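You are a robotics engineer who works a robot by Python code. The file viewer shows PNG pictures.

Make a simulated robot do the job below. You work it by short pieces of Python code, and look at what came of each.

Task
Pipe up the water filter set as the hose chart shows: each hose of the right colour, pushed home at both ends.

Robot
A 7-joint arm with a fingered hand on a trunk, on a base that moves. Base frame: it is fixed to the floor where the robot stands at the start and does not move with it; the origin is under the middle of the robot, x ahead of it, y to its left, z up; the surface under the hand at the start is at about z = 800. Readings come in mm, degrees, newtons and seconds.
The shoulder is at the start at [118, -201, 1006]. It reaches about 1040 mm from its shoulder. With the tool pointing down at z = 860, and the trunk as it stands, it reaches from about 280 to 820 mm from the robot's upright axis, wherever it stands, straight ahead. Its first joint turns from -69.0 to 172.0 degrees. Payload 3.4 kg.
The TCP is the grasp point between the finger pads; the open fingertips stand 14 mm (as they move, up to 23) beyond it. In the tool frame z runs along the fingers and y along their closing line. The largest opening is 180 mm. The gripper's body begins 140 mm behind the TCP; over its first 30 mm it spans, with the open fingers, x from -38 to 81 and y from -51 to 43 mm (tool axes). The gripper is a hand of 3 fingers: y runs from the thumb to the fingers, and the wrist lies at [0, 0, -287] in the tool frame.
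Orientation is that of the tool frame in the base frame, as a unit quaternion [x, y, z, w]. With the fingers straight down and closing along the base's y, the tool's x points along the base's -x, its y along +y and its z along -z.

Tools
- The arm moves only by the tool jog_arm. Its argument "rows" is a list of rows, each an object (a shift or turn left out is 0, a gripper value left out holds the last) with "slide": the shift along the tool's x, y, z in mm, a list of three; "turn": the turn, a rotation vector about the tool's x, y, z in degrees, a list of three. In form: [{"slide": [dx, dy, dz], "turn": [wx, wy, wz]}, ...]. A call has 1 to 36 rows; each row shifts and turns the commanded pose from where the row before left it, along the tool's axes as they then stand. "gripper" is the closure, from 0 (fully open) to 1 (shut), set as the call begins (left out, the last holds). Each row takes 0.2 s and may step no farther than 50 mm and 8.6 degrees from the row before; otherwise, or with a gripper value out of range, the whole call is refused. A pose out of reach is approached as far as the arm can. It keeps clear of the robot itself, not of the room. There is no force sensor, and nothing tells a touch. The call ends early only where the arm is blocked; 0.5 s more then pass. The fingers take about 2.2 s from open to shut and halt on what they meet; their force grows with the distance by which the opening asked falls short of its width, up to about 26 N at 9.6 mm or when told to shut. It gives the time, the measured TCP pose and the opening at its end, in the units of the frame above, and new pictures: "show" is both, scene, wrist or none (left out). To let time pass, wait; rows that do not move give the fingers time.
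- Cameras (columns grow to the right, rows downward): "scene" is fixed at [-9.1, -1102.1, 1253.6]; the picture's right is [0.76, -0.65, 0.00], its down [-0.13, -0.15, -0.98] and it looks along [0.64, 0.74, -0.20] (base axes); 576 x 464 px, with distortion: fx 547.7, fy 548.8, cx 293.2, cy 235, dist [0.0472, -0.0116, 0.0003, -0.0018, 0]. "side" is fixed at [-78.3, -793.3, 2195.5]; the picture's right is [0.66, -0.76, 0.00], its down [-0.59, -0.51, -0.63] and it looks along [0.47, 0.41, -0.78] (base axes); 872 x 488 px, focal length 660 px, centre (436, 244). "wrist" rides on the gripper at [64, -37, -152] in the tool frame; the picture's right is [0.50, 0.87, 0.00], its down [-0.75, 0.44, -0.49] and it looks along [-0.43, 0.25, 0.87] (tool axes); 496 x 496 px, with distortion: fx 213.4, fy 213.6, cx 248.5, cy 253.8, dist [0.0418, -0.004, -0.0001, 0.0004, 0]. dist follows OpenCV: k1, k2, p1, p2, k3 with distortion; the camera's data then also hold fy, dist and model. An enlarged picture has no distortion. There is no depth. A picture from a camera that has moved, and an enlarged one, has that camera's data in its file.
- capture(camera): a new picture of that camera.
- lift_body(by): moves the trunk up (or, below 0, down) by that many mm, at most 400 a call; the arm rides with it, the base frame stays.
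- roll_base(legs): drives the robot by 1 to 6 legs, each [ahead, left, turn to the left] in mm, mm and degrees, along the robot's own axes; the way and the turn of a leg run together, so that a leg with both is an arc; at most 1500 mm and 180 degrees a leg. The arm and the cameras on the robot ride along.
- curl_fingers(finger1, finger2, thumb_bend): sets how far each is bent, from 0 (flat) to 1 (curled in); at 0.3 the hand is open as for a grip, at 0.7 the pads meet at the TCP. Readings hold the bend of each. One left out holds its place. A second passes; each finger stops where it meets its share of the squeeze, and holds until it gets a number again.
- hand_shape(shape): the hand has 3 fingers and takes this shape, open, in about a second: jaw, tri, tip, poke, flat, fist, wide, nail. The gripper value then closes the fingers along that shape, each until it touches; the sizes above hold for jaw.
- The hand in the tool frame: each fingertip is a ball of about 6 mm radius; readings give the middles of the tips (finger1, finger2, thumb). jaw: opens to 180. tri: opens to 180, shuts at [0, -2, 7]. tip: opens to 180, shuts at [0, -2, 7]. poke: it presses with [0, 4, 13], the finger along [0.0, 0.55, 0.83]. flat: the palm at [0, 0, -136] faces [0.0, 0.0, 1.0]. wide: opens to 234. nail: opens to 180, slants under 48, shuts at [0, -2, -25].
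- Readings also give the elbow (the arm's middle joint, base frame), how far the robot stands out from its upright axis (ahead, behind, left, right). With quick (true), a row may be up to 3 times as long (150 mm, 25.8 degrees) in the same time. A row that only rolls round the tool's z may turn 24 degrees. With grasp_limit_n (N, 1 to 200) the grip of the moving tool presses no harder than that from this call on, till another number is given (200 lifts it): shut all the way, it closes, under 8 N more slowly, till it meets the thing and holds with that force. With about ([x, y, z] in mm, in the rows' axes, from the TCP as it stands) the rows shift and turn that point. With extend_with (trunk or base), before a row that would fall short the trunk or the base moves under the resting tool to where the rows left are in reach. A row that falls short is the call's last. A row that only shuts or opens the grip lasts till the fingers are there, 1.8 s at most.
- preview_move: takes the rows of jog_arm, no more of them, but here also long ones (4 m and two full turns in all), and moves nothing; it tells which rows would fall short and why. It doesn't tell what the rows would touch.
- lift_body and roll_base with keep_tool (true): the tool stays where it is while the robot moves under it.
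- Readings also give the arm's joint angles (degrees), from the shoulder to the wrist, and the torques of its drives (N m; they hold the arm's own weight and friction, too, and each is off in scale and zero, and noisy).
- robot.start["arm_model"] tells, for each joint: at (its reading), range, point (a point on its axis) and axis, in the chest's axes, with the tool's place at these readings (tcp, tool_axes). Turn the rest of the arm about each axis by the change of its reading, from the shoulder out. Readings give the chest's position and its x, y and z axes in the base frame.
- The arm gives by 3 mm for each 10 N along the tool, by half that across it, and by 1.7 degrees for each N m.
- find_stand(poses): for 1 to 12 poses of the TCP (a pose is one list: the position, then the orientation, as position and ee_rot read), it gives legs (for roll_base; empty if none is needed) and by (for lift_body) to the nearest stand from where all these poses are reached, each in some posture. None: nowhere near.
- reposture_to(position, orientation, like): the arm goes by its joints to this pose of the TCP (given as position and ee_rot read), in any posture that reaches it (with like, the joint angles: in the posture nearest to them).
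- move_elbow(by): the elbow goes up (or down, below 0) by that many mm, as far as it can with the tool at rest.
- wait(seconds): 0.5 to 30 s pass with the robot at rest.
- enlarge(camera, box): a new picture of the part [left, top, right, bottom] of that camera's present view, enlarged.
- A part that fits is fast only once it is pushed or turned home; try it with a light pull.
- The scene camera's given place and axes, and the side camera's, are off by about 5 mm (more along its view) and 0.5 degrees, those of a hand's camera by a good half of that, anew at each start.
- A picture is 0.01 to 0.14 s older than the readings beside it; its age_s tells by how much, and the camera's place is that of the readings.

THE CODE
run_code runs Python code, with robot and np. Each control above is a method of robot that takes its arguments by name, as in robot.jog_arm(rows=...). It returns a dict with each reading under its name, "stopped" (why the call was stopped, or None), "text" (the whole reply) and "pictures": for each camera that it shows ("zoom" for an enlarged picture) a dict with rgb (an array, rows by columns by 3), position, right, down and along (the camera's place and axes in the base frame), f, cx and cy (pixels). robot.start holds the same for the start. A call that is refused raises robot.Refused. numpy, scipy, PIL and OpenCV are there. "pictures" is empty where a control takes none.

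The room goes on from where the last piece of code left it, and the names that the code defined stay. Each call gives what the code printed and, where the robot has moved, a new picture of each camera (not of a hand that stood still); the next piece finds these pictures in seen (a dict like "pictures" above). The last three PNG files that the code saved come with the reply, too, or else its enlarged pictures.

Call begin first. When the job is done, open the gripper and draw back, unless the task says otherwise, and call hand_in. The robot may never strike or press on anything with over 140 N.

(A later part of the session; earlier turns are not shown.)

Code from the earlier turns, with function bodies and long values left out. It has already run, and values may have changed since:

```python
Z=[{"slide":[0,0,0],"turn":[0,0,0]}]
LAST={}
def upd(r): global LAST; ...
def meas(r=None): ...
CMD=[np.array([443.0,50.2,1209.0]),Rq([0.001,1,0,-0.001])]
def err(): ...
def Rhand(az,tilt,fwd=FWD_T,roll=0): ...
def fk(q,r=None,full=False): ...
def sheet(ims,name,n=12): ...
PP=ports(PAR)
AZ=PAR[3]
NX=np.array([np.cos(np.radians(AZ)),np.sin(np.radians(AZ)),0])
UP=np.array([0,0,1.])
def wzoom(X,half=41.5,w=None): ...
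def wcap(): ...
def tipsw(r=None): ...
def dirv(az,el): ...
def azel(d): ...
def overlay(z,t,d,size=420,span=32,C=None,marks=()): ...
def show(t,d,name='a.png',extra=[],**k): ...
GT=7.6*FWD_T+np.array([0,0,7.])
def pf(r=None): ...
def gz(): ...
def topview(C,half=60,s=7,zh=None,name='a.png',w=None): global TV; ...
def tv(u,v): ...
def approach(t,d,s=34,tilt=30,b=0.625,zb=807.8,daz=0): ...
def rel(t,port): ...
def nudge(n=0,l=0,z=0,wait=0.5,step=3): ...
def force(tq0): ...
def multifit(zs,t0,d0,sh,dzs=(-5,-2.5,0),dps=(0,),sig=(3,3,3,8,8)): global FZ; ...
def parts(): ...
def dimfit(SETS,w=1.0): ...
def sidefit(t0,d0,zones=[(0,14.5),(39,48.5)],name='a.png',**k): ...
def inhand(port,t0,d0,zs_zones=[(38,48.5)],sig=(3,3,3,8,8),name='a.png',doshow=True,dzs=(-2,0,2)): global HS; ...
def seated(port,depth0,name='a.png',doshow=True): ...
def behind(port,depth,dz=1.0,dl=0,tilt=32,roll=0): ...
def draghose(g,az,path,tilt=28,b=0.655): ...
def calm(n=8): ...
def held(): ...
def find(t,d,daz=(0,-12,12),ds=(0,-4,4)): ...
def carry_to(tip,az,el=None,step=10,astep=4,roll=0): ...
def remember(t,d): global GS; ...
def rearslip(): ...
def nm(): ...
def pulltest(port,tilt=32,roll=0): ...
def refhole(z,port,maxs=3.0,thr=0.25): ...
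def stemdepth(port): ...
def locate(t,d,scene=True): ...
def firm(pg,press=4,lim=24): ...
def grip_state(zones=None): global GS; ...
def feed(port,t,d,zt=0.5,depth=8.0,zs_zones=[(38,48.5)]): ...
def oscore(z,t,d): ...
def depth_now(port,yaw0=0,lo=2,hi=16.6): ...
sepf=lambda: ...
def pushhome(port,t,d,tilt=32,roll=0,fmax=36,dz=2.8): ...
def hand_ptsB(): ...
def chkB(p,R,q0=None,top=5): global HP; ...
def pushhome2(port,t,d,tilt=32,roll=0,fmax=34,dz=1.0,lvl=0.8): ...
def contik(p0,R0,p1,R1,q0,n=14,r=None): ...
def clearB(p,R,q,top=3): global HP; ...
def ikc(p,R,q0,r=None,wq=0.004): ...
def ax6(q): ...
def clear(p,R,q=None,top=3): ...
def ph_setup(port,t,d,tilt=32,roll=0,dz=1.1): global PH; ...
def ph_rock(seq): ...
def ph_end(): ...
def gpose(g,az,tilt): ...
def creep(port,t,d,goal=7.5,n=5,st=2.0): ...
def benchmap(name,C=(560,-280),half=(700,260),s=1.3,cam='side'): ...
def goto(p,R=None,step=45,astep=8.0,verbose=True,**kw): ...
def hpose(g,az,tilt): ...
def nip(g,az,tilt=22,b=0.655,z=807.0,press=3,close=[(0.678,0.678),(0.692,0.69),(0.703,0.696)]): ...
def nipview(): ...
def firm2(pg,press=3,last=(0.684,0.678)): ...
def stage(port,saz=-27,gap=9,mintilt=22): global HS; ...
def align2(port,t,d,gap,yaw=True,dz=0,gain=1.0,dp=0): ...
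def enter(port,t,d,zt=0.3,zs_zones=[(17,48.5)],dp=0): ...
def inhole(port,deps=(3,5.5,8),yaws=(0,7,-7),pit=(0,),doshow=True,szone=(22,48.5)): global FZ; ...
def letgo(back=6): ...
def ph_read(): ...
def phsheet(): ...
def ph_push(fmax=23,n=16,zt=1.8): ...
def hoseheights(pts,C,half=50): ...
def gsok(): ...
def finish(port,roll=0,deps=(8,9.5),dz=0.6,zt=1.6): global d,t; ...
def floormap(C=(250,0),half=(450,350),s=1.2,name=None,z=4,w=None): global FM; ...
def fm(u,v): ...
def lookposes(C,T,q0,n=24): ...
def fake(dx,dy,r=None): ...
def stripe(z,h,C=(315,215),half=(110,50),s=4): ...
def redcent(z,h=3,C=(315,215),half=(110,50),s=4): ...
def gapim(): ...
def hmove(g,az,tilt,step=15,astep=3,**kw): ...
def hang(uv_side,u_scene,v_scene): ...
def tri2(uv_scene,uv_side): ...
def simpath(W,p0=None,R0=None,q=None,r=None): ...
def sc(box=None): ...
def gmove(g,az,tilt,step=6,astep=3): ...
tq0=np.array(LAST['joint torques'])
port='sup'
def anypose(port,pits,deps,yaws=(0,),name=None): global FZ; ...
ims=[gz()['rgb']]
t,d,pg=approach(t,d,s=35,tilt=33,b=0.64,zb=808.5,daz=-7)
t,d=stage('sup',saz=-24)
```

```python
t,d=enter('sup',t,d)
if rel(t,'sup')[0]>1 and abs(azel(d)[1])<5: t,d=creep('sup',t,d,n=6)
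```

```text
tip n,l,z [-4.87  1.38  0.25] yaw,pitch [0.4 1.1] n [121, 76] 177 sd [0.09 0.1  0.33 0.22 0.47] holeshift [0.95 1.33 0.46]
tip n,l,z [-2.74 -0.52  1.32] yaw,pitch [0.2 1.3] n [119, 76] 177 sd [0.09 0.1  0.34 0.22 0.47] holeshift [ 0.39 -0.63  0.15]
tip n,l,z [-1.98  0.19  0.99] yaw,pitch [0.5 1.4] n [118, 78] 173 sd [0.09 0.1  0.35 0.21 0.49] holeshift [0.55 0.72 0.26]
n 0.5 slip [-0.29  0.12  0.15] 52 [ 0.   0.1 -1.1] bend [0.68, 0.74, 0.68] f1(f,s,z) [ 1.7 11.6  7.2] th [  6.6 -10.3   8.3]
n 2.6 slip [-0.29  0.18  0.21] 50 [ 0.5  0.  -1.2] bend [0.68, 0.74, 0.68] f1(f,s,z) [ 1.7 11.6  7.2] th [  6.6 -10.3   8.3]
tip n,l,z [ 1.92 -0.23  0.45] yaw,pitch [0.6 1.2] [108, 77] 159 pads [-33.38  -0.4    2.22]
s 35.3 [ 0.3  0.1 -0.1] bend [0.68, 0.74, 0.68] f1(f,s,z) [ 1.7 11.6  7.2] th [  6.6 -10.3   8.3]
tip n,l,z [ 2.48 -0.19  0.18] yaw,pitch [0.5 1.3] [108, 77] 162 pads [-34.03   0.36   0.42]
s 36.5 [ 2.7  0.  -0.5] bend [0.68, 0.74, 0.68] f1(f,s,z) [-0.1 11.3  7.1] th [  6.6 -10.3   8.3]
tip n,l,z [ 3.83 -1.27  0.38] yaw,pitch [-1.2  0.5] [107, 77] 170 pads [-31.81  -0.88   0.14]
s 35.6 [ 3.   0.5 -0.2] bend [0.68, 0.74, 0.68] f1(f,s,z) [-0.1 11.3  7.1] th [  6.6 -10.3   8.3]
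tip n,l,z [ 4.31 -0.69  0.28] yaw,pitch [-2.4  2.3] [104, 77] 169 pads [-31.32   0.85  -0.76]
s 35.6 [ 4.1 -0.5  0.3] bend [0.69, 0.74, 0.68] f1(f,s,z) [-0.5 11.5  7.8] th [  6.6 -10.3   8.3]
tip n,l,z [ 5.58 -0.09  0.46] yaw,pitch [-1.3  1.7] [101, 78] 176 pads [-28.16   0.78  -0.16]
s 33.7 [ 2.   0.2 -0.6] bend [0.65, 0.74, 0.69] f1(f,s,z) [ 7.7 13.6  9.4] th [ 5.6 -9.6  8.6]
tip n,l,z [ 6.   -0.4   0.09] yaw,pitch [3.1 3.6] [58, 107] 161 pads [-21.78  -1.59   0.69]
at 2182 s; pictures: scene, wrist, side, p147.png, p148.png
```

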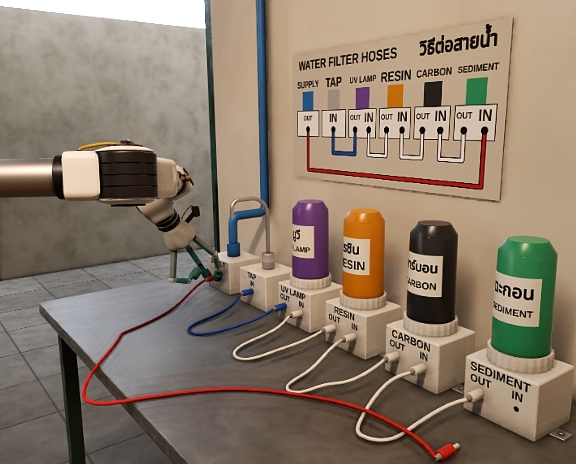

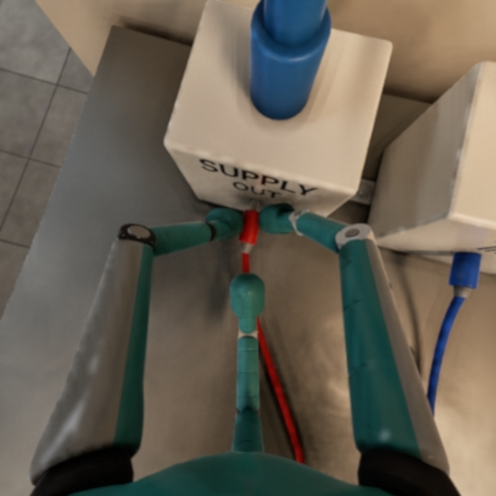

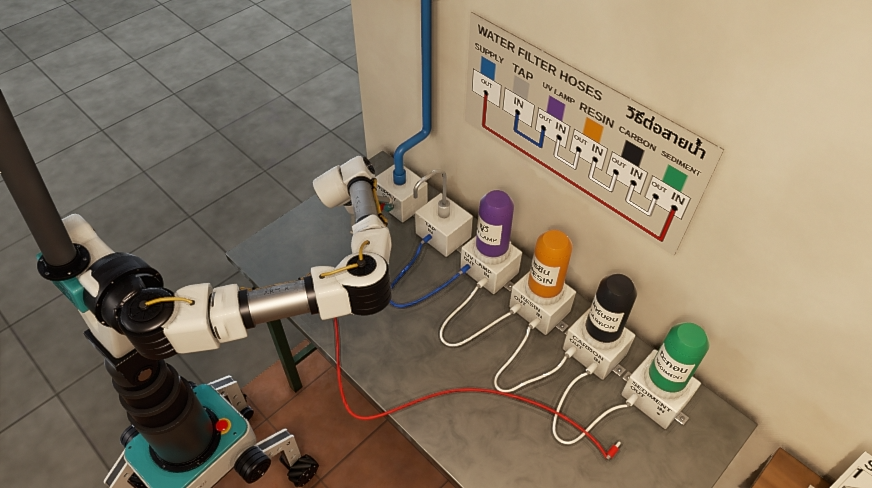

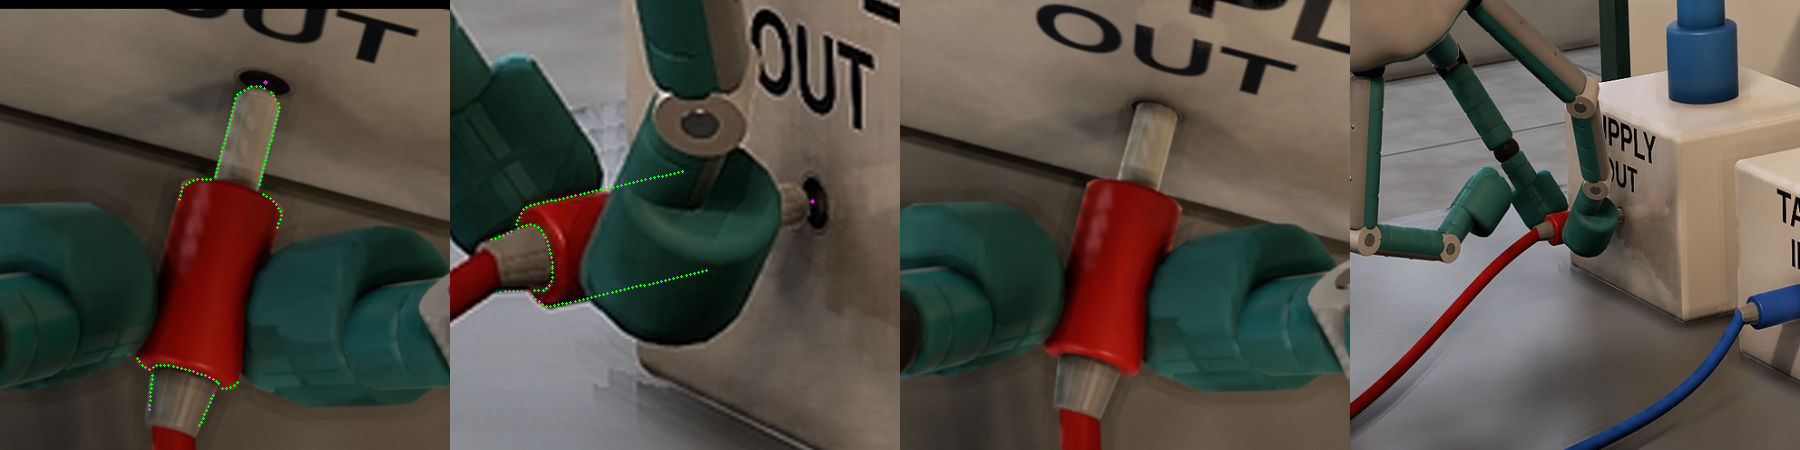

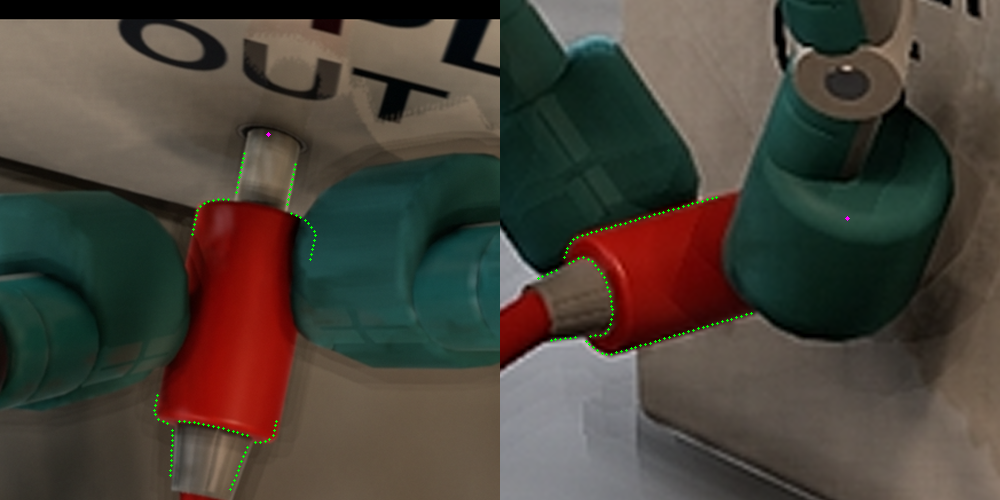

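```python
upd(robot.curl_fingers(finger1=0.667,thumb_bend=0.667)); print(pf(),sepf())
def fit_(deps=None):
    dep=rel(t,port)[0]
    return inhole(port,deps=deps or (dep,),yaws=(0,3,-3),pit=(azel(d)[1],),doshow=False)
for k in range(3):
    nudge(n=-3.5,l=0.3); t,d=fit_()
    if rel(t,port)[0]<4.6: break
print(pf(),force(tq0))
show(t,d,size=500,span=30,name=nm(),marks=list(tipsw()[[0,2]]))
```

```text
bend [0.66, 0.74, 0.66] f1(f,s,z) [ 8.  14.4  6.6] th [  7.  -14.5   7.4] 28.980855749960178
tip n,l,z [ 5.36 -0.8   0.11] yaw,pitch [-2.4  3.3] [89, 102] 183 pads [-26.82   1.63   3.89]
tip n,l,z [ 5.35 -0.63 -0.  ] yaw,pitch [-3.   4.4] [93, 93] 169 pads [-29.53   2.91   4.44]
tip n,l,z [ 5.09 -0.62  0.08] yaw,pitch [-1.8  3.8] [101, 85] 171 pads [-33.86   1.97   5.03]
bend [0.66, 0.74, 0.66] f1(f,s,z) [ 9.1 14.   7.3] th [  7.  -14.5   7.4] [-5.   0.5  0.3]
at 2188 s; pictures: scene, wrist, side, p149.png
```

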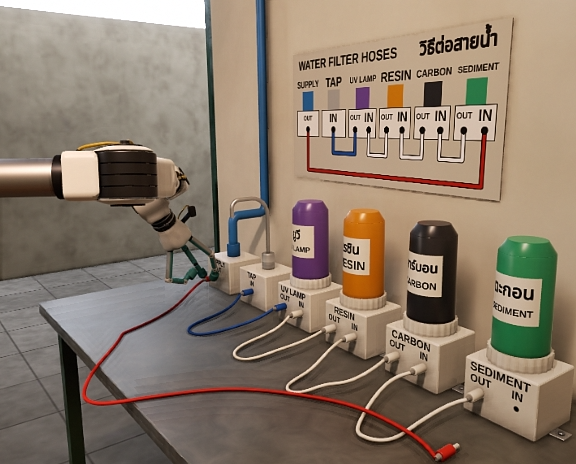

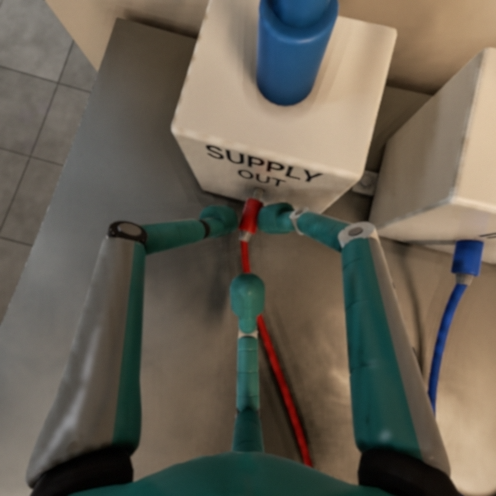

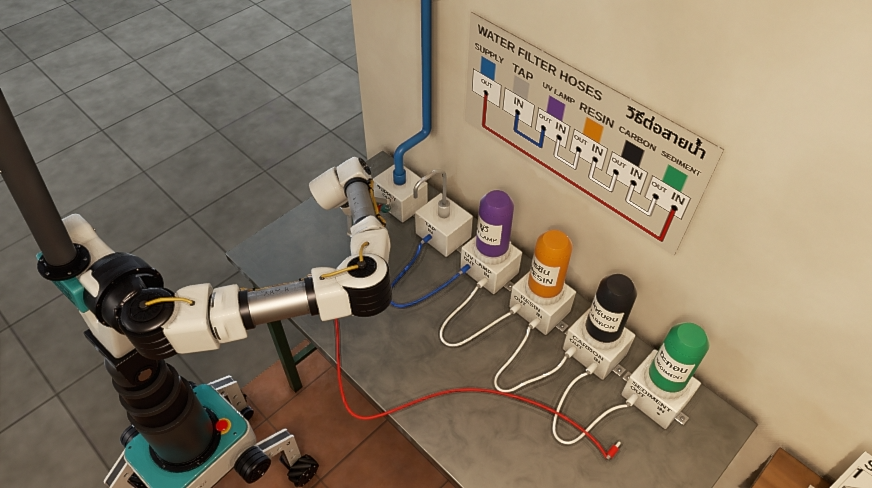

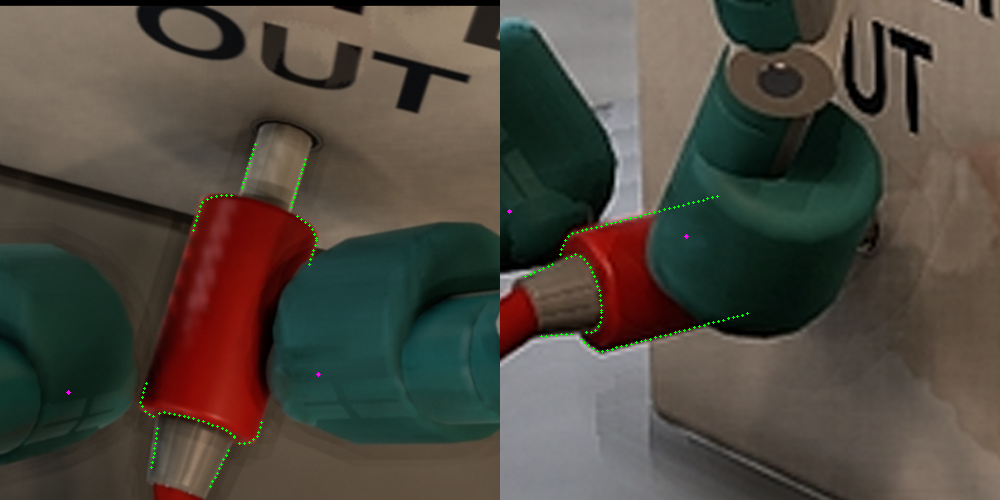

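```python
upd(robot.curl_fingers(finger1=0.648,thumb_bend=0.648))
t,d=fit_()
def bodyset(port,t,d,s=36,daz=3,tilt=32,dz=0.0):
    R=Rhand(AZ+daz,tilt); tg=t-d*s+UP*dz-R@GT
    goto(tg+(CMD[0]-meas()[0])*0.6,R,step=3,astep=3,verbose=False); upd(robot.wait(seconds=0.6))
    for i in range(3):
        e_=tg-meas()[0]
        if np.linalg.norm(e_)<0.8: break
        goto(CMD[0]+0.7*e_,verbose=False); upd(robot.wait(seconds=0.6))
    print('off',rel(meas()[0]-tg+PP[port],port))
bodyset(port,t,d)
t,d=fit_(); ims=[overlay(z,t,d,size=450,span=30,marks=list(tipsw()[[0,2]])) for z in FZ]
tq0=np.array(LAST['joint torques'])
for b in [(0.661,0.661),(0.672,0.671),(0.679,0.677)]: upd(robot.curl_fingers(finger1=b[0],thumb_bend=b[1]))
print(pf(),force(tq0)); t,d=fit_()
sheet(ims+[overlay(z,t,d,size=450,span=30,marks=list(tipsw()[[0,2]])) for z in FZ],nm())
```

```text
tip n,l,z [ 5.09 -0.71 -0.06] yaw,pitch [-1.7  3.6] [100, 98] 181 pads [-32.65   2.22   5.83]
off [-0.54  0.03  0.48]
tip n,l,z [ 5.28 -0.46  0.07] yaw,pitch [-2.   3.8] [99, 93] 177 pads [-29.41   0.66  -1.07]
bend [0.67, 0.74, 0.65] f1(f,s,z) [ 6.8 11.1  7. ] th [  7.9 -13.8   6.7] [0.1 0.  0.7]
tip n,l,z [ 4.86 -0.18  0.51] yaw,pitch [-2.   3.7] [97, 77] 158 pads [-31.85   1.68  -2.05]
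at 2198 s; pictures: scene, wrist, side, p150.png
```

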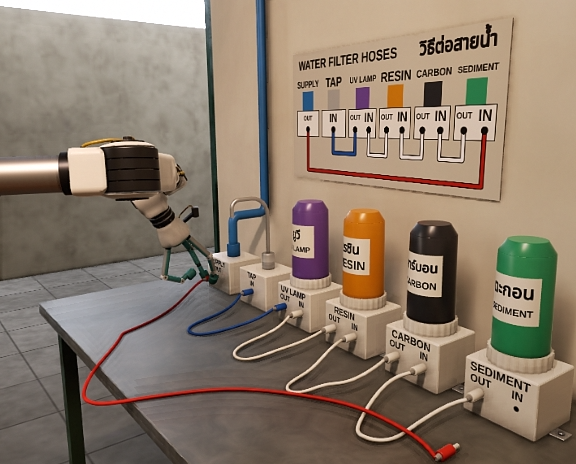

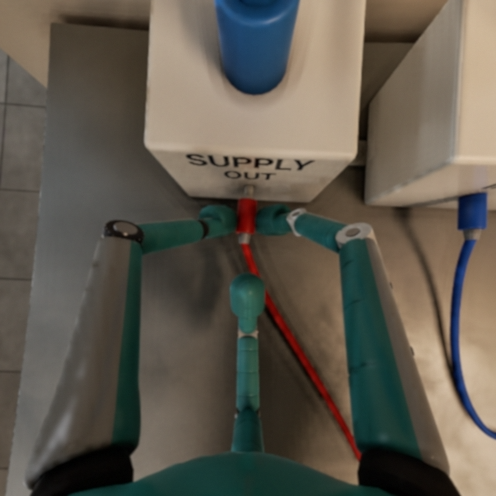

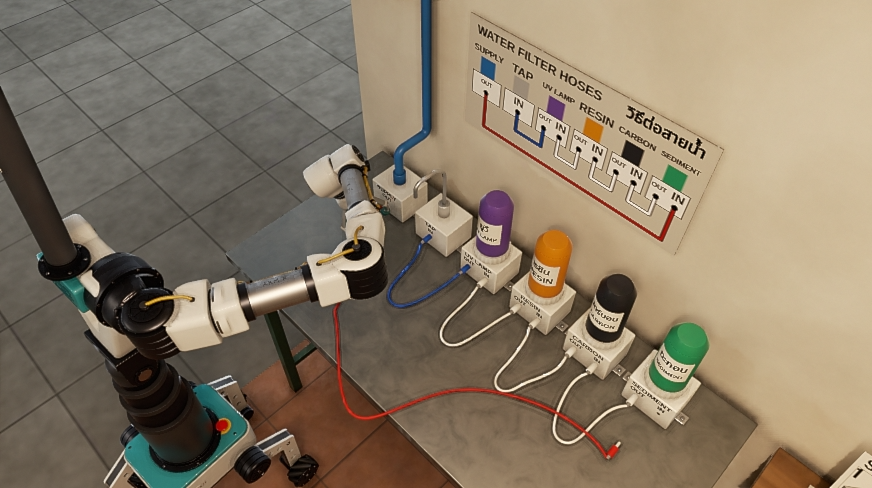

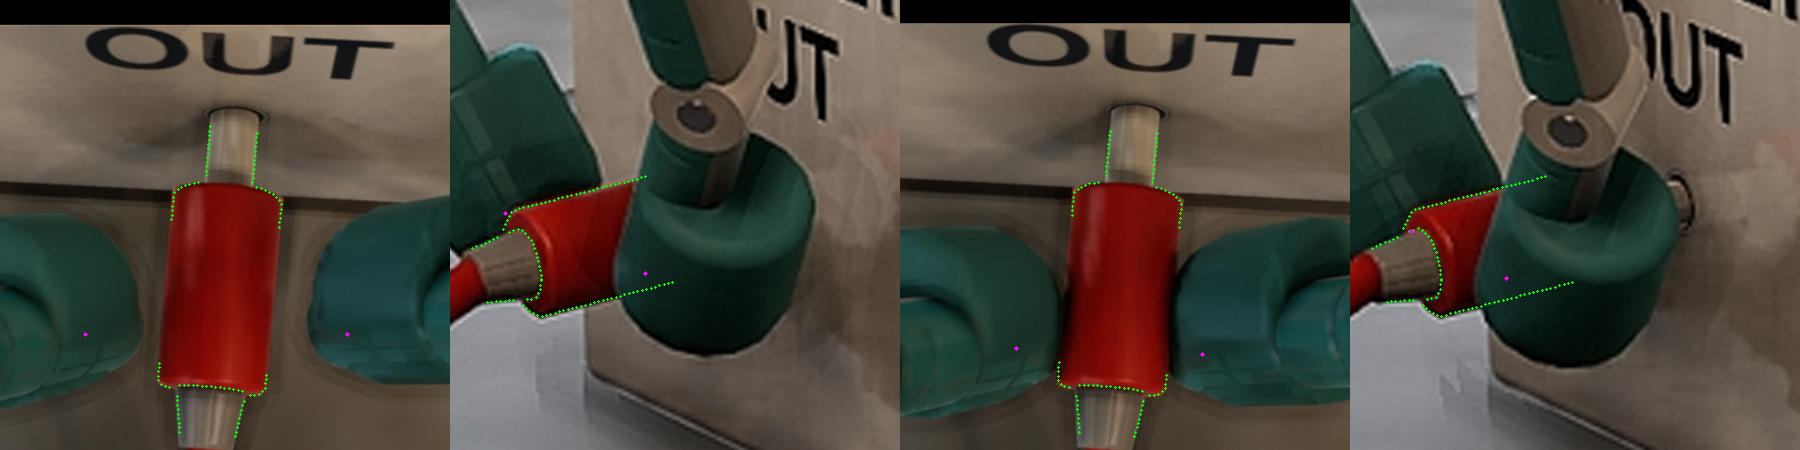

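```python
nudge(n=0.8,l=-0.8,z=1.8); t,d=fit_()
upd(robot.jog_arm(rows=Z,grasp_limit_n=22)); upd(robot.curl_fingers(finger1=0.692,thumb_bend=0.68)); print(pf(),sepf(),force(tq0)); t,d=fit_()
def creep2(port,t,d,n=7,st=1.8,goal=9.0,smin=27):
    for k in range(n):
        dep=rel(t,port)[0]; s=dep-rel(tipsw()[[0,2]].mean(0),port)[0]
        if dep>goal or s<smin or sepf()<18 or abs(azel(d)[1])>7: break
        yw=azel(d)[0]-AZ; pt=azel(d)[1]
        nudge(n=st,l=np.clip(0.35*yw,-1.2,1.2),z=np.clip(0.35*(pt-0.7),-1.2,1.2),wait=0.6); print('s %.1f'%s,force(tq0),pf())
        t,d=inhole(port,deps=(dep+0.7,),yaws=(0,yw,3,-3),pit=(pt,),doshow=False)
    show(t,d,size=500,span=30,name=nm(),marks=[PP[port]]); return t,d
t,d=creep2(port,t,d)
```

```text
tip n,l,z [ 4.48 -0.32  0.61] yaw,pitch [-0.5  2.6] [100, 74] 153 pads [-31.41   0.26  -0.52]
bend [0.67, 0.74, 0.69] f1(f,s,z) [ 4.6 12.  10.1] th [  6.3 -10.3   8.2] 22.48866381090704 [ 1.  -0.3  0. ]
tip n,l,z [ 4.26 -0.01  0.55] yaw,pitch [2.3 5.6] [84, 74] 125 pads [-31.64  -1.02  -2.59]
s 35.9 [ 3.4 -0.3  0.7] bend [0.67, 0.74, 0.68] f1(f,s,z) [ 4.6 12.  10.1] th [  6.3 -10.3   8.2]
tip n,l,z [ 4.6  -0.02  0.82] yaw,pitch [1.7 4.4] [94, 74] 150 pads [-32.14   0.03  -2.53]
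s 36.7 [ 4.2 -0.4  0.5] bend [0.67, 0.74, 0.68] f1(f,s,z) [ 3.7 11.8 10. ] th [  6.3 -10.3   8.2]
tip n,l,z [5.34 0.24 0.58] yaw,pitch [-0.6  3. ] [98, 73] 155 pads [-30.56   1.78  -1.41]
s 35.9 [ 5.1 -0.9  0.7] bend [0.67, 0.74, 0.68] f1(f,s,z) [ 3.7 11.8 10. ] th [  6.3 -10.3   8.2]
tip n,l,z [5.97 0.03 0.48] yaw,pitch [-0.2  0.4] [98, 72] 153 pads [-29.     0.98  -0.51]
s 35.0 [ 2.9 -1.3  0.9] bend [0.67, 0.74, 0.68] f1(f,s,z) [ 3.7 11.8 10. ] th [  6.3 -10.3   8.2]
tip n,l,z [ 9.16 -0.44  0.33] yaw,pitch [ 0.6 -0.5] [98, 73] 156 pads [-25.17  -0.89  -0.01]
at 2206 s; pictures: scene, wrist, side, p151.png
```

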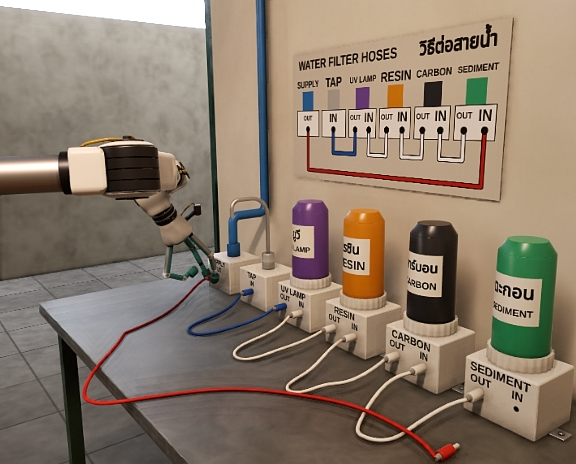

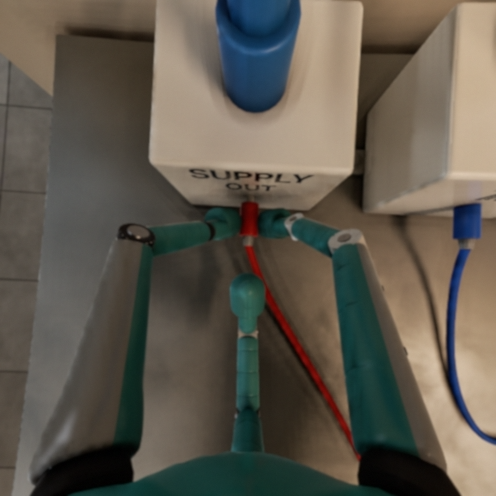

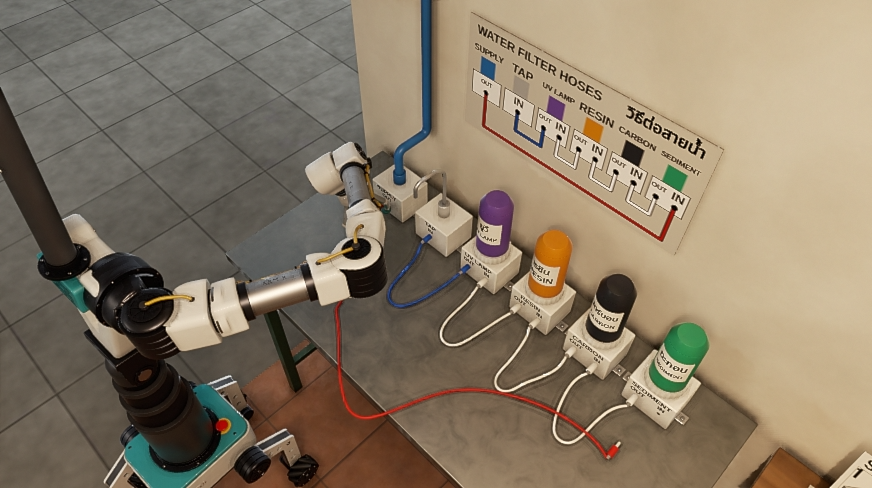

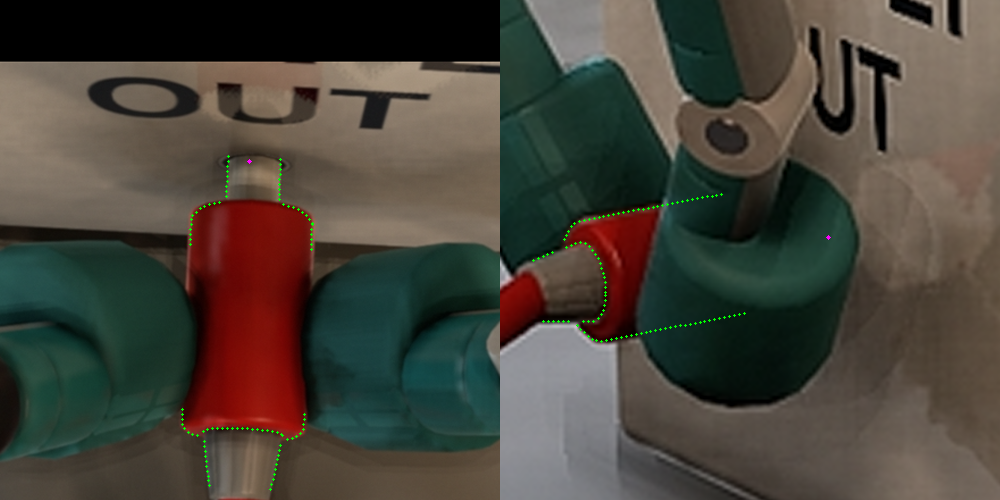

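```python
t,d=creep2(port,t,d,n=3,goal=12,smin=31)
letgo(8)
st=finish(port,deps=(rel(t,port)[0],9.5))
```

```text
s 34.3 [ 5.1 -0.6  1.7] bend [0.67, 0.74, 0.68] f1(f,s,z) [ 3.7 11.8 10. ] th [  6.3 -10.3   8.2]
tip n,l,z [10.06 -0.04  0.14] yaw,pitch [-0.3  0.5] [83, 75] 151 pads [-24.92   1.03  -1.25]
s 35.0 [ 6.7 -1.6  1.7] bend [0.67, 0.74, 0.68] f1(f,s,z) [ 2.1 11.6 10.3] th [  5.5 -10.6   8.1]
tip n,l,z [10.19 -0.36  0.43] yaw,pitch [0.9 1.3] [80, 75] 149 pads [-24.19  -0.38  -1.76]
s 34.4 [ 7.1 -1.4  0.8] bend [0.67, 0.74, 0.68] f1(f,s,z) [ 1.1 11.4  8.6] th [ 6.5 -9.8  8.3]
tip n,l,z [10.44 -0.13  0.2 ] yaw,pitch [0.1 0.4] [82, 76] 156 pads [-24.19   0.76  -2.24]
tip n,l,z [10.14 -0.75  0.  ] yaw,pitch [ 0.1 -0.2] [86, 91] 169 pads [-24.77   0.14   3.31]
tip n,l,z [ 9.9  -0.72  0.28] yaw,pitch [0.  0.1] [85, 50] 128 pads [-37.84  -4.15   3.39]
start off [-1.97  0.35  0.69] cmd off [-0.1   2.69  0.52]
on ferrule bend [0.68, 0.74, 0.68] f1(f,s,z) [5.  8.4 8. ] th [ 5.3 -9.3  8. ] sep 17.7 tips [-42.01   0.18  -0.7 ] ferrule [-38.6   -0.72   0.17]
bend [0.69, 0.74, 0.68] f1(f,s,z) [4.7 6.6 8. ] th [ 4.  -7.2  6.8] 13.865424623862047
cmd [ 2.5  0.3 -0.1] pad [-38.7   0.4   2.6] tips [-40.2   1.   -0.7] F [ 3.3 -0.2 -1.1] sep 15.1 depth 10.2 yaw -1.3
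cmd [ 5.  -0.1 -0.7] pad [-36.5   0.    2.6] tips [-39.1   0.8   0.4] F [ 6.2 -0.8  0.3] sep 17.3 depth 10.9 yaw -1.4
cmd [ 7.5 -0.5 -0.7] pad [-33.8   0.9   1.2] tips [-38.1  -0.5  -1.1] F [ 7.2 -2.4 -0.6] sep 16.1 depth 11.5 yaw 0.9
cmd [10.  -0.2 -0.5] pad [-35.1  -0.1   0.3] tips [-38.7   1.2  -2. ] F [12.8 -0.9  0.5] sep 15.9 depth 11.1 yaw -2.4
cmd [12.5 -1.1  0.1] pad [-34.    0.8   2. ] tips [-37.7   2.1  -0.3] F [16.4 -1.   0.9] sep 15.9 depth 12.3 yaw -1.9
cmd [15.  -1.7  0.1] pad [-28.9   0.3   1.4] tips [-33.4  -0.3  -1.2] F [11.3 -3.   1.6] sep 15.1 depth 17.0 yaw -0.3
cmd [17.5 -1.5  0.2] pad [-28.5   0.6   1.2] tips [-33.   -0.6  -1.4] F [17.8 -3.8 -0.5] sep 13.8 depth 16.9 yaw -0.5
home
at 2234 s; pictures: scene, wrist, side, p152.png, p153.png
```

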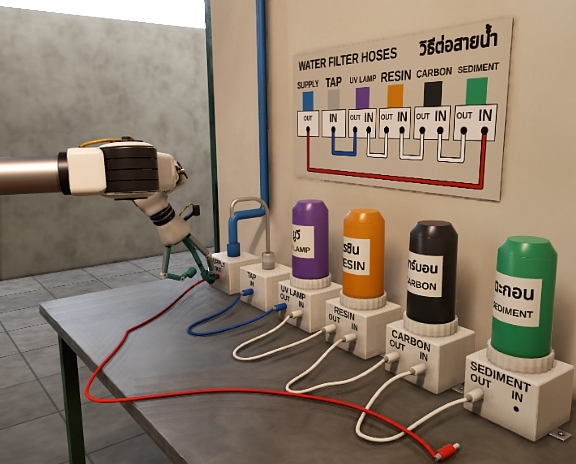

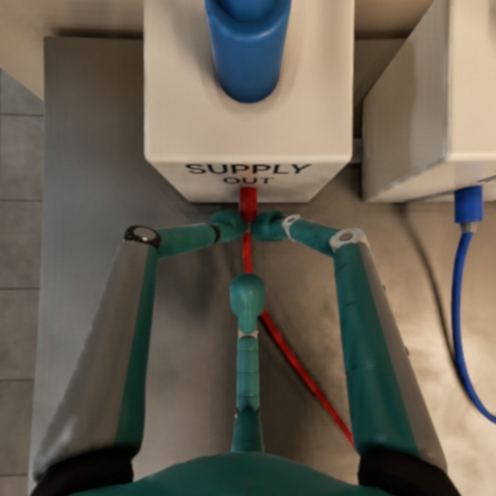

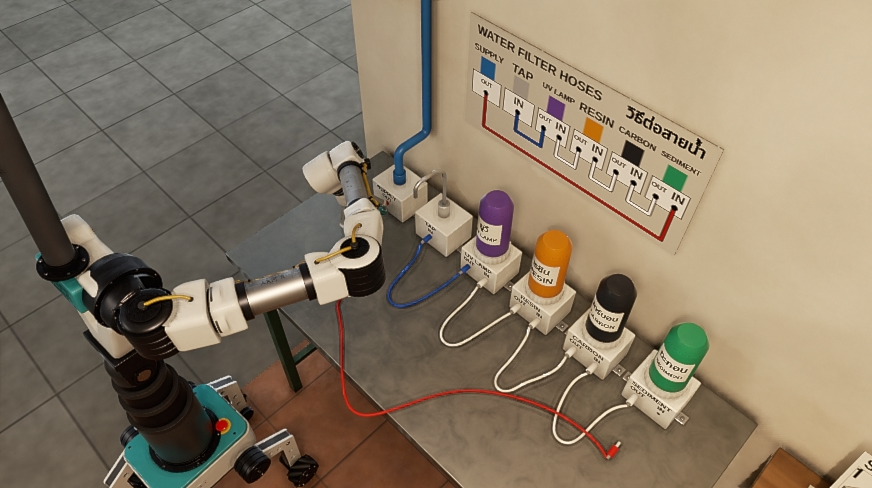

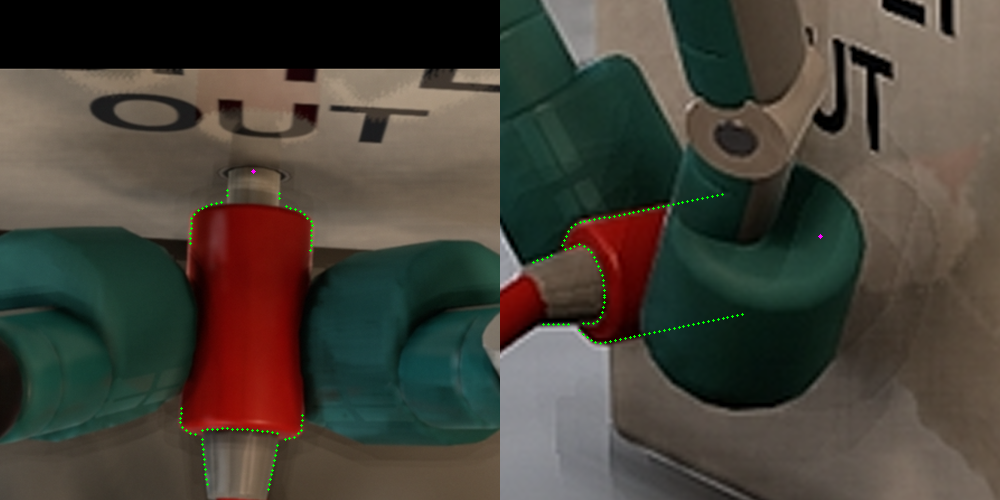

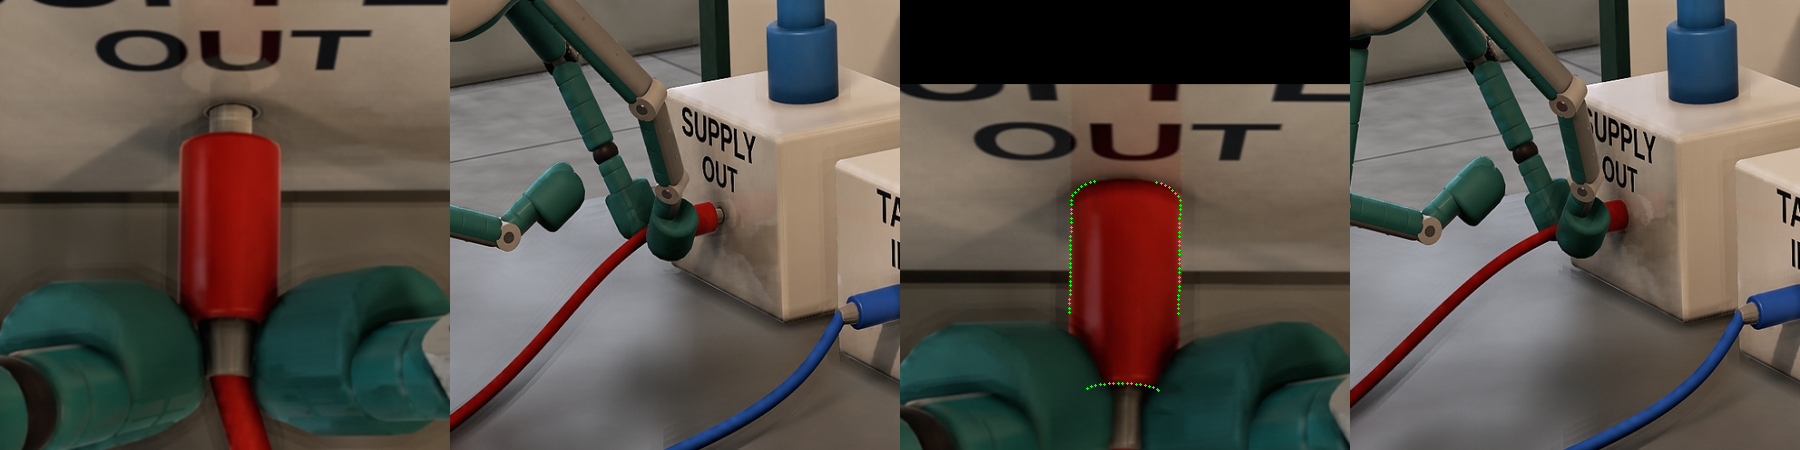

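```python
t,d=ph_end(); ims=pulltest(port); sheet(ims,nm())
```

```text
tip n,l,z [16.04 -0.05  0.01] yaw,pitch [0.  0.4] [59, 4] 61 pads [-38.44  -1.52   5.88]
pull [-5.8 -0.   0.9] bend [0.67, 0.74, 0.68] f1(f,s,z) [ 5.3 10.2  9. ] th [  6.5 -11.1   8.9]
tip n,l,z [15.93 -0.2   0.04] yaw,pitch [ 0.7 -0.5] [144, 79] 204 wrist shift [-1.01  1.18]
at 2253 s; pictures: scene, wrist, side, p154.png, p155.png
```

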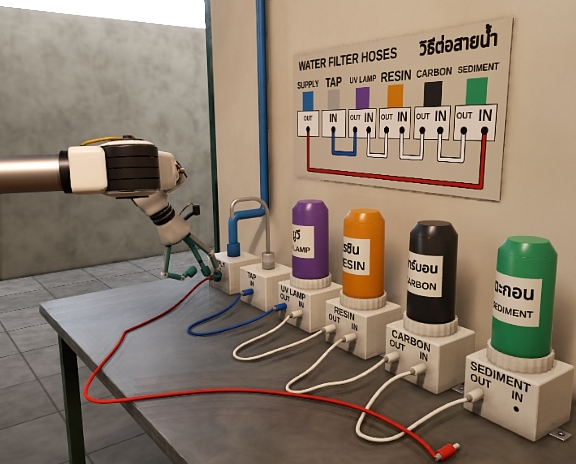

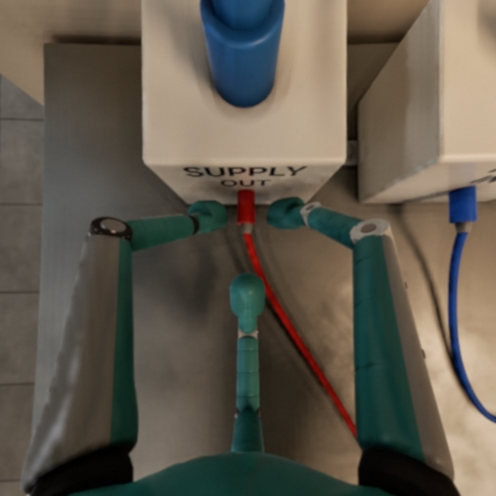

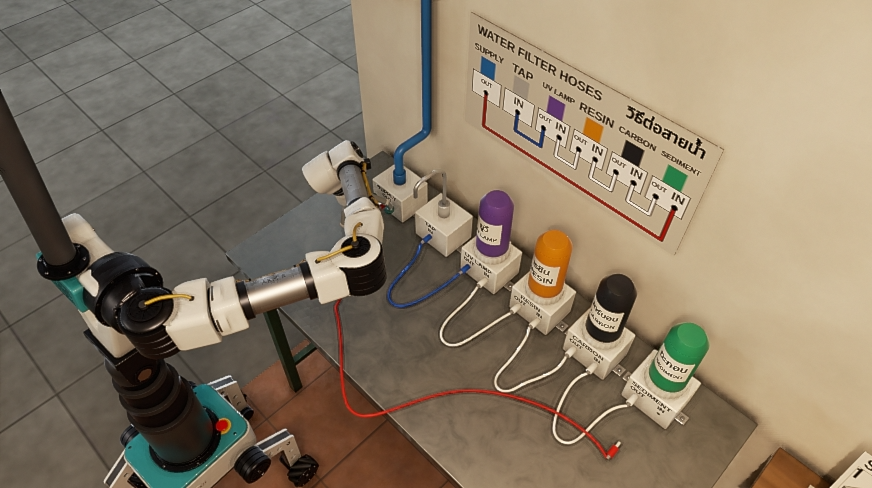

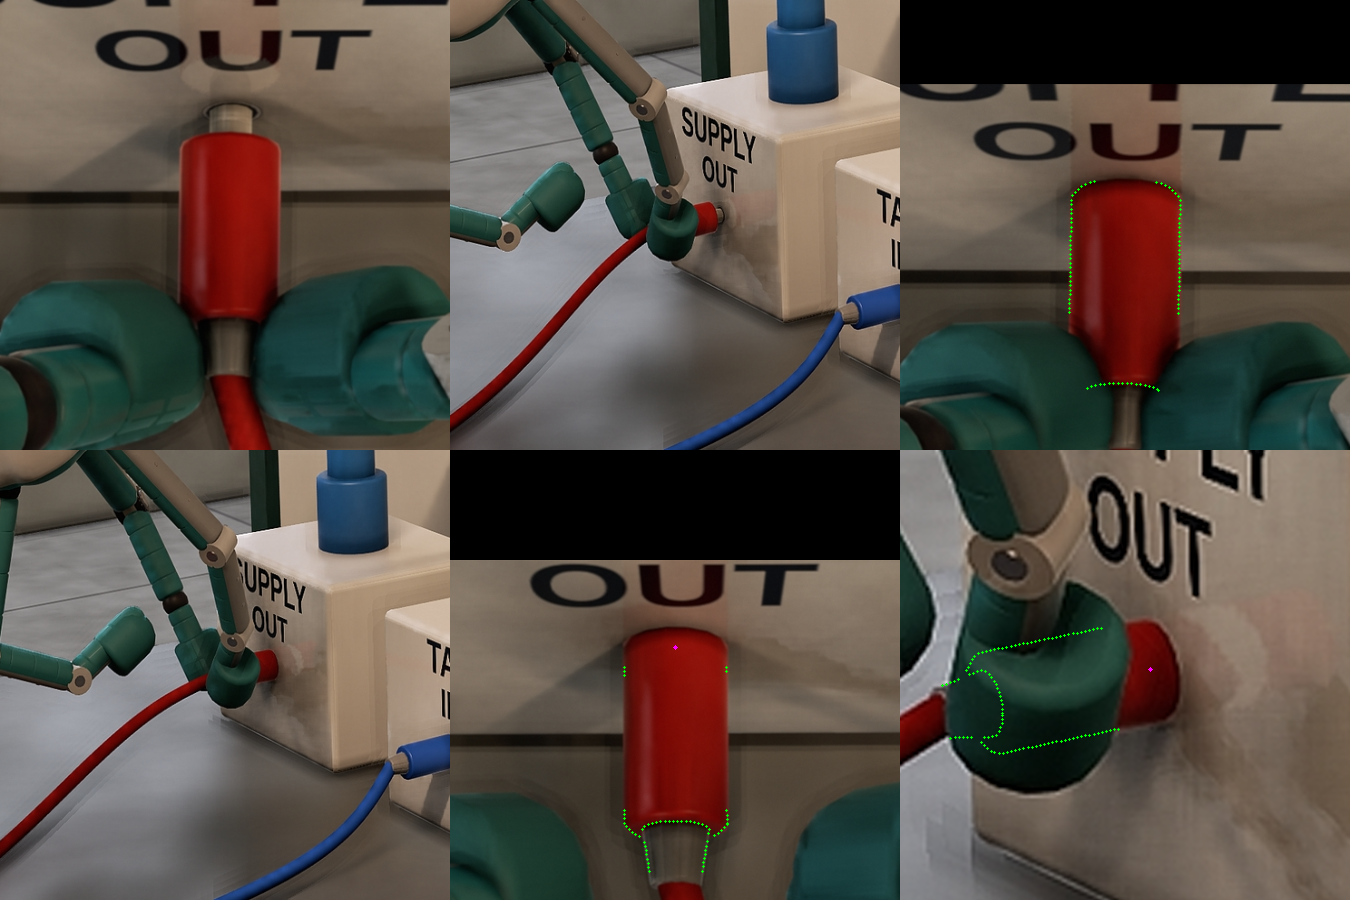

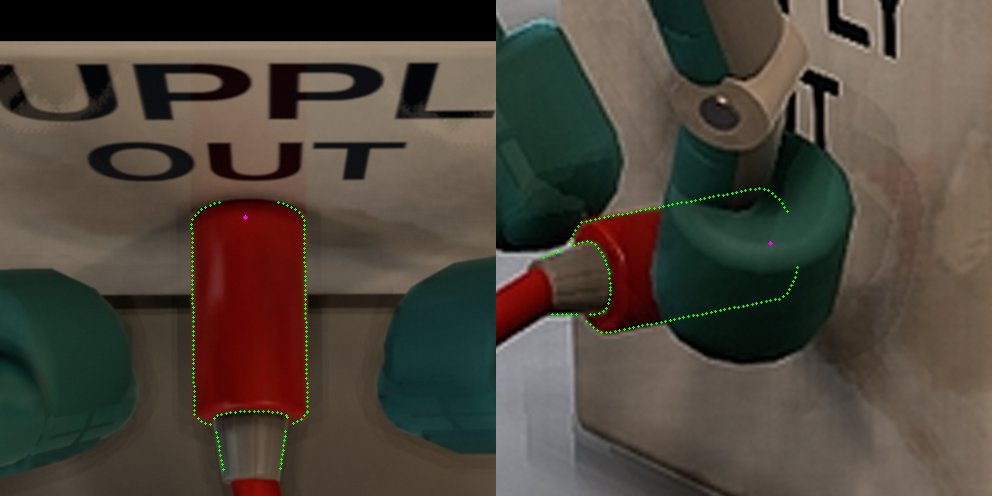

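```python
upd(robot.curl_fingers(finger1=0.6,thumb_bend=0.6)); nudge(n=-15,z=45,step=10)
p,R=gpose([590,60,930],-5,30); goto(p,R,step=25); upd(robot.wait(seconds=0.5))
r=upd(robot.roll_base(legs=[[-25,-520,0]])); upd(robot.wait(seconds=1.5)); CMD[0],CMD[1]=meas(); print(r['stopped'],LAST['robot x, y, heading'],CMD[0],LAST['joint angles'])
p,R=gpose([560,-735,880],-10,30); q,e=contik(CMD[0],CMD[1],p,R,LAST['joint angles']); print(q.round(0),e,clear(p,R,q),fk(q,full=True)[2][3])
goto(p,R,step=25); upd(robot.wait(seconds=1.0)); print(err())
topview([585,-735],70,6,name=nm())
```

```text
at [579.96  60.88 932.26] err [ 0.04 -3.58 -0.96] [ 0.34 -0.19  0.37] q [108.4, 52.6, -96.1, 120.9, -110.7, 80.8, 15.1]
None [-6.6, -315.9, -0.5] [ 550.5 -485.8  932.3] [108.5, 52.5, -96.0, 120.8, -110.6, 80.8, 15.0]
[ 104.   83. -100.  112. -109.   65.  -18.] 0.000984317056545723 [(('third', 'table'), 86), (('finger', 'table'), 104), (('finger', 'box5'), 141)] [ 108.14 -898.66 1163.73]
at [ 550.07 -733.25  882.26] err [ 2.23 -1.35 -0.06] [ 0.06 -0.05  0.18] q [103.4, 83.6, -98.2, 112.4, -109.6, 65.6, -17.5]
(array([ 2.93, -1.35, -2.06]), array([ 0.06, -0.05,  0.18]))
at 2268 s; pictures: scene, wrist, side, p156.png
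```

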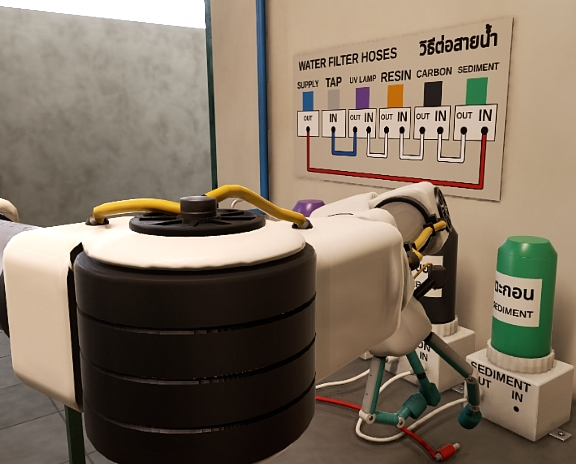

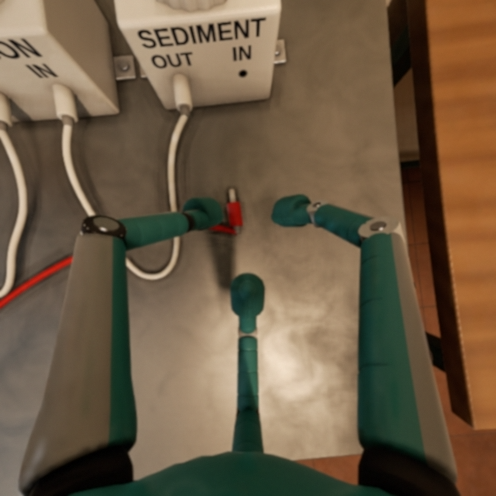

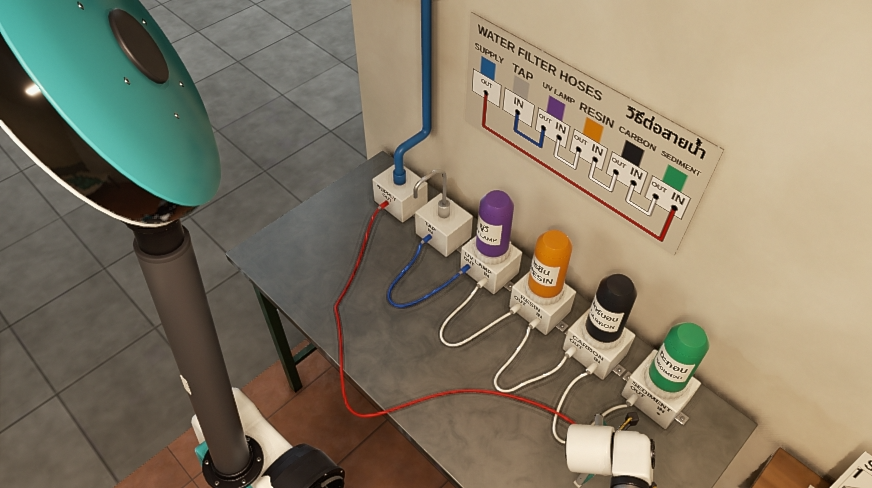

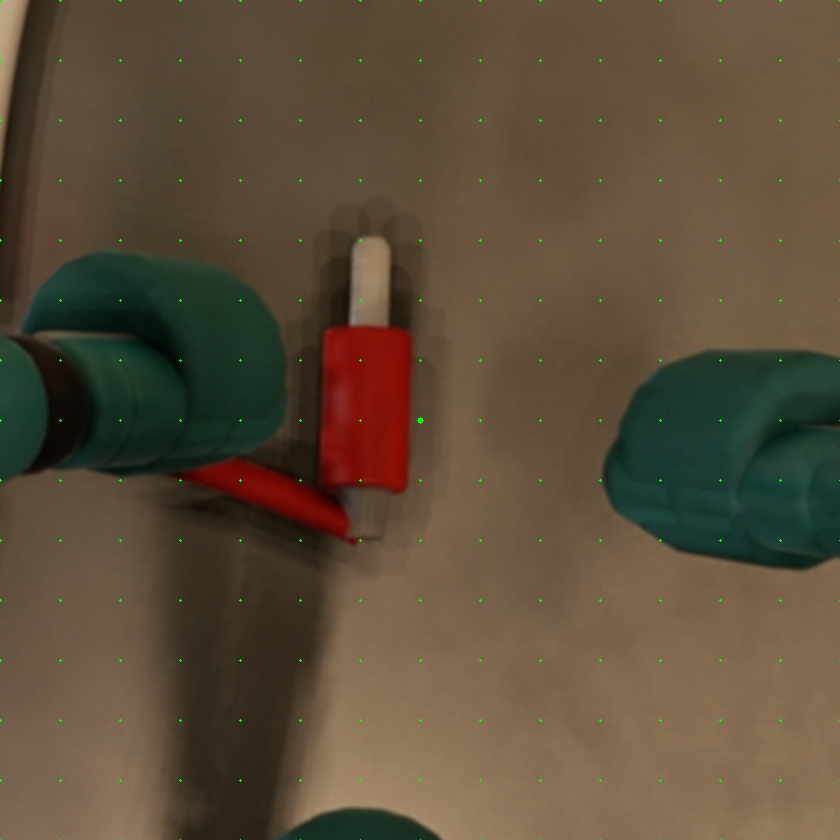

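```python
t,d=find(tv(372,236),dirv(-1,0))
r=upd(robot.roll_base(legs=[[5,170,0]],keep_tool=True)); upd(robot.wait(seconds=1.5)); CMD[0],CMD[1]=meas(); print(r['stopped'],LAST['robot x, y, heading'],CMD[0],LAST['joint angles'],LAST['elbow'])
p,R=gpose([575,-730,865],-3,33); goto(p,R,step=15); upd(robot.wait(seconds=0.7))
w=wcap(); zh=refhole(wzoom(PP['sei']-NX*8,w=w),'sei',maxs=8); print(zh.get('holeshift'),zh.get('holescore'))
t,d=find(t,d)
t,d,pg=approach(t,d,s=26,tilt=33,b=0.647,zb=808.5,daz=-7)
```

```text
found [ 615.14 -726.9   807.66] [-1.8 -1.6] [185] 179
None [-5.2, -148.2, -0.6] [ 553.7 -732.4  881.4] [98.6, 93.0, -95.0, 93.2, -96.1, 57.9, -48.8] [55.3, -733.9, 1156.2]
at [ 564.83 -729.47  866.73] err [0.37 0.37 0.47] [-0.08  0.19 -0.08] q [96.5, 93.3, -97.0, 91.3, -91.1, 50.4, -59.2]
[-0.02 -0.2   0.01] 0.800000011920929
found [ 614.91 -725.89  807.85] [-1.8 -1.7] [184] 182
q [  92.   89. -101.   90.  -98.   43.  -47.] ikerr 0.0 [(('third', 'table'), 10), (('finger', 'table'), 33), (('palm', 'table'), 94), (('finger', 'box5'), 113)]
plug [ 615.13 -726.    808.45] [-1.8  0.8] [186, 143] 283 axis z at 32: 808.0
settled [-1.97  1.45  0.17] cmd off [-0.45  0.72  0.2 ]
plug [ 614.68 -725.98  808.27] [-1.8  0.1] [186, 134] 292 axis z at 32: 808.2
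left to go [ 1.53 -1.43 -4.17]
at 2282 s; pictures: scene, wrist, side, a.png
```

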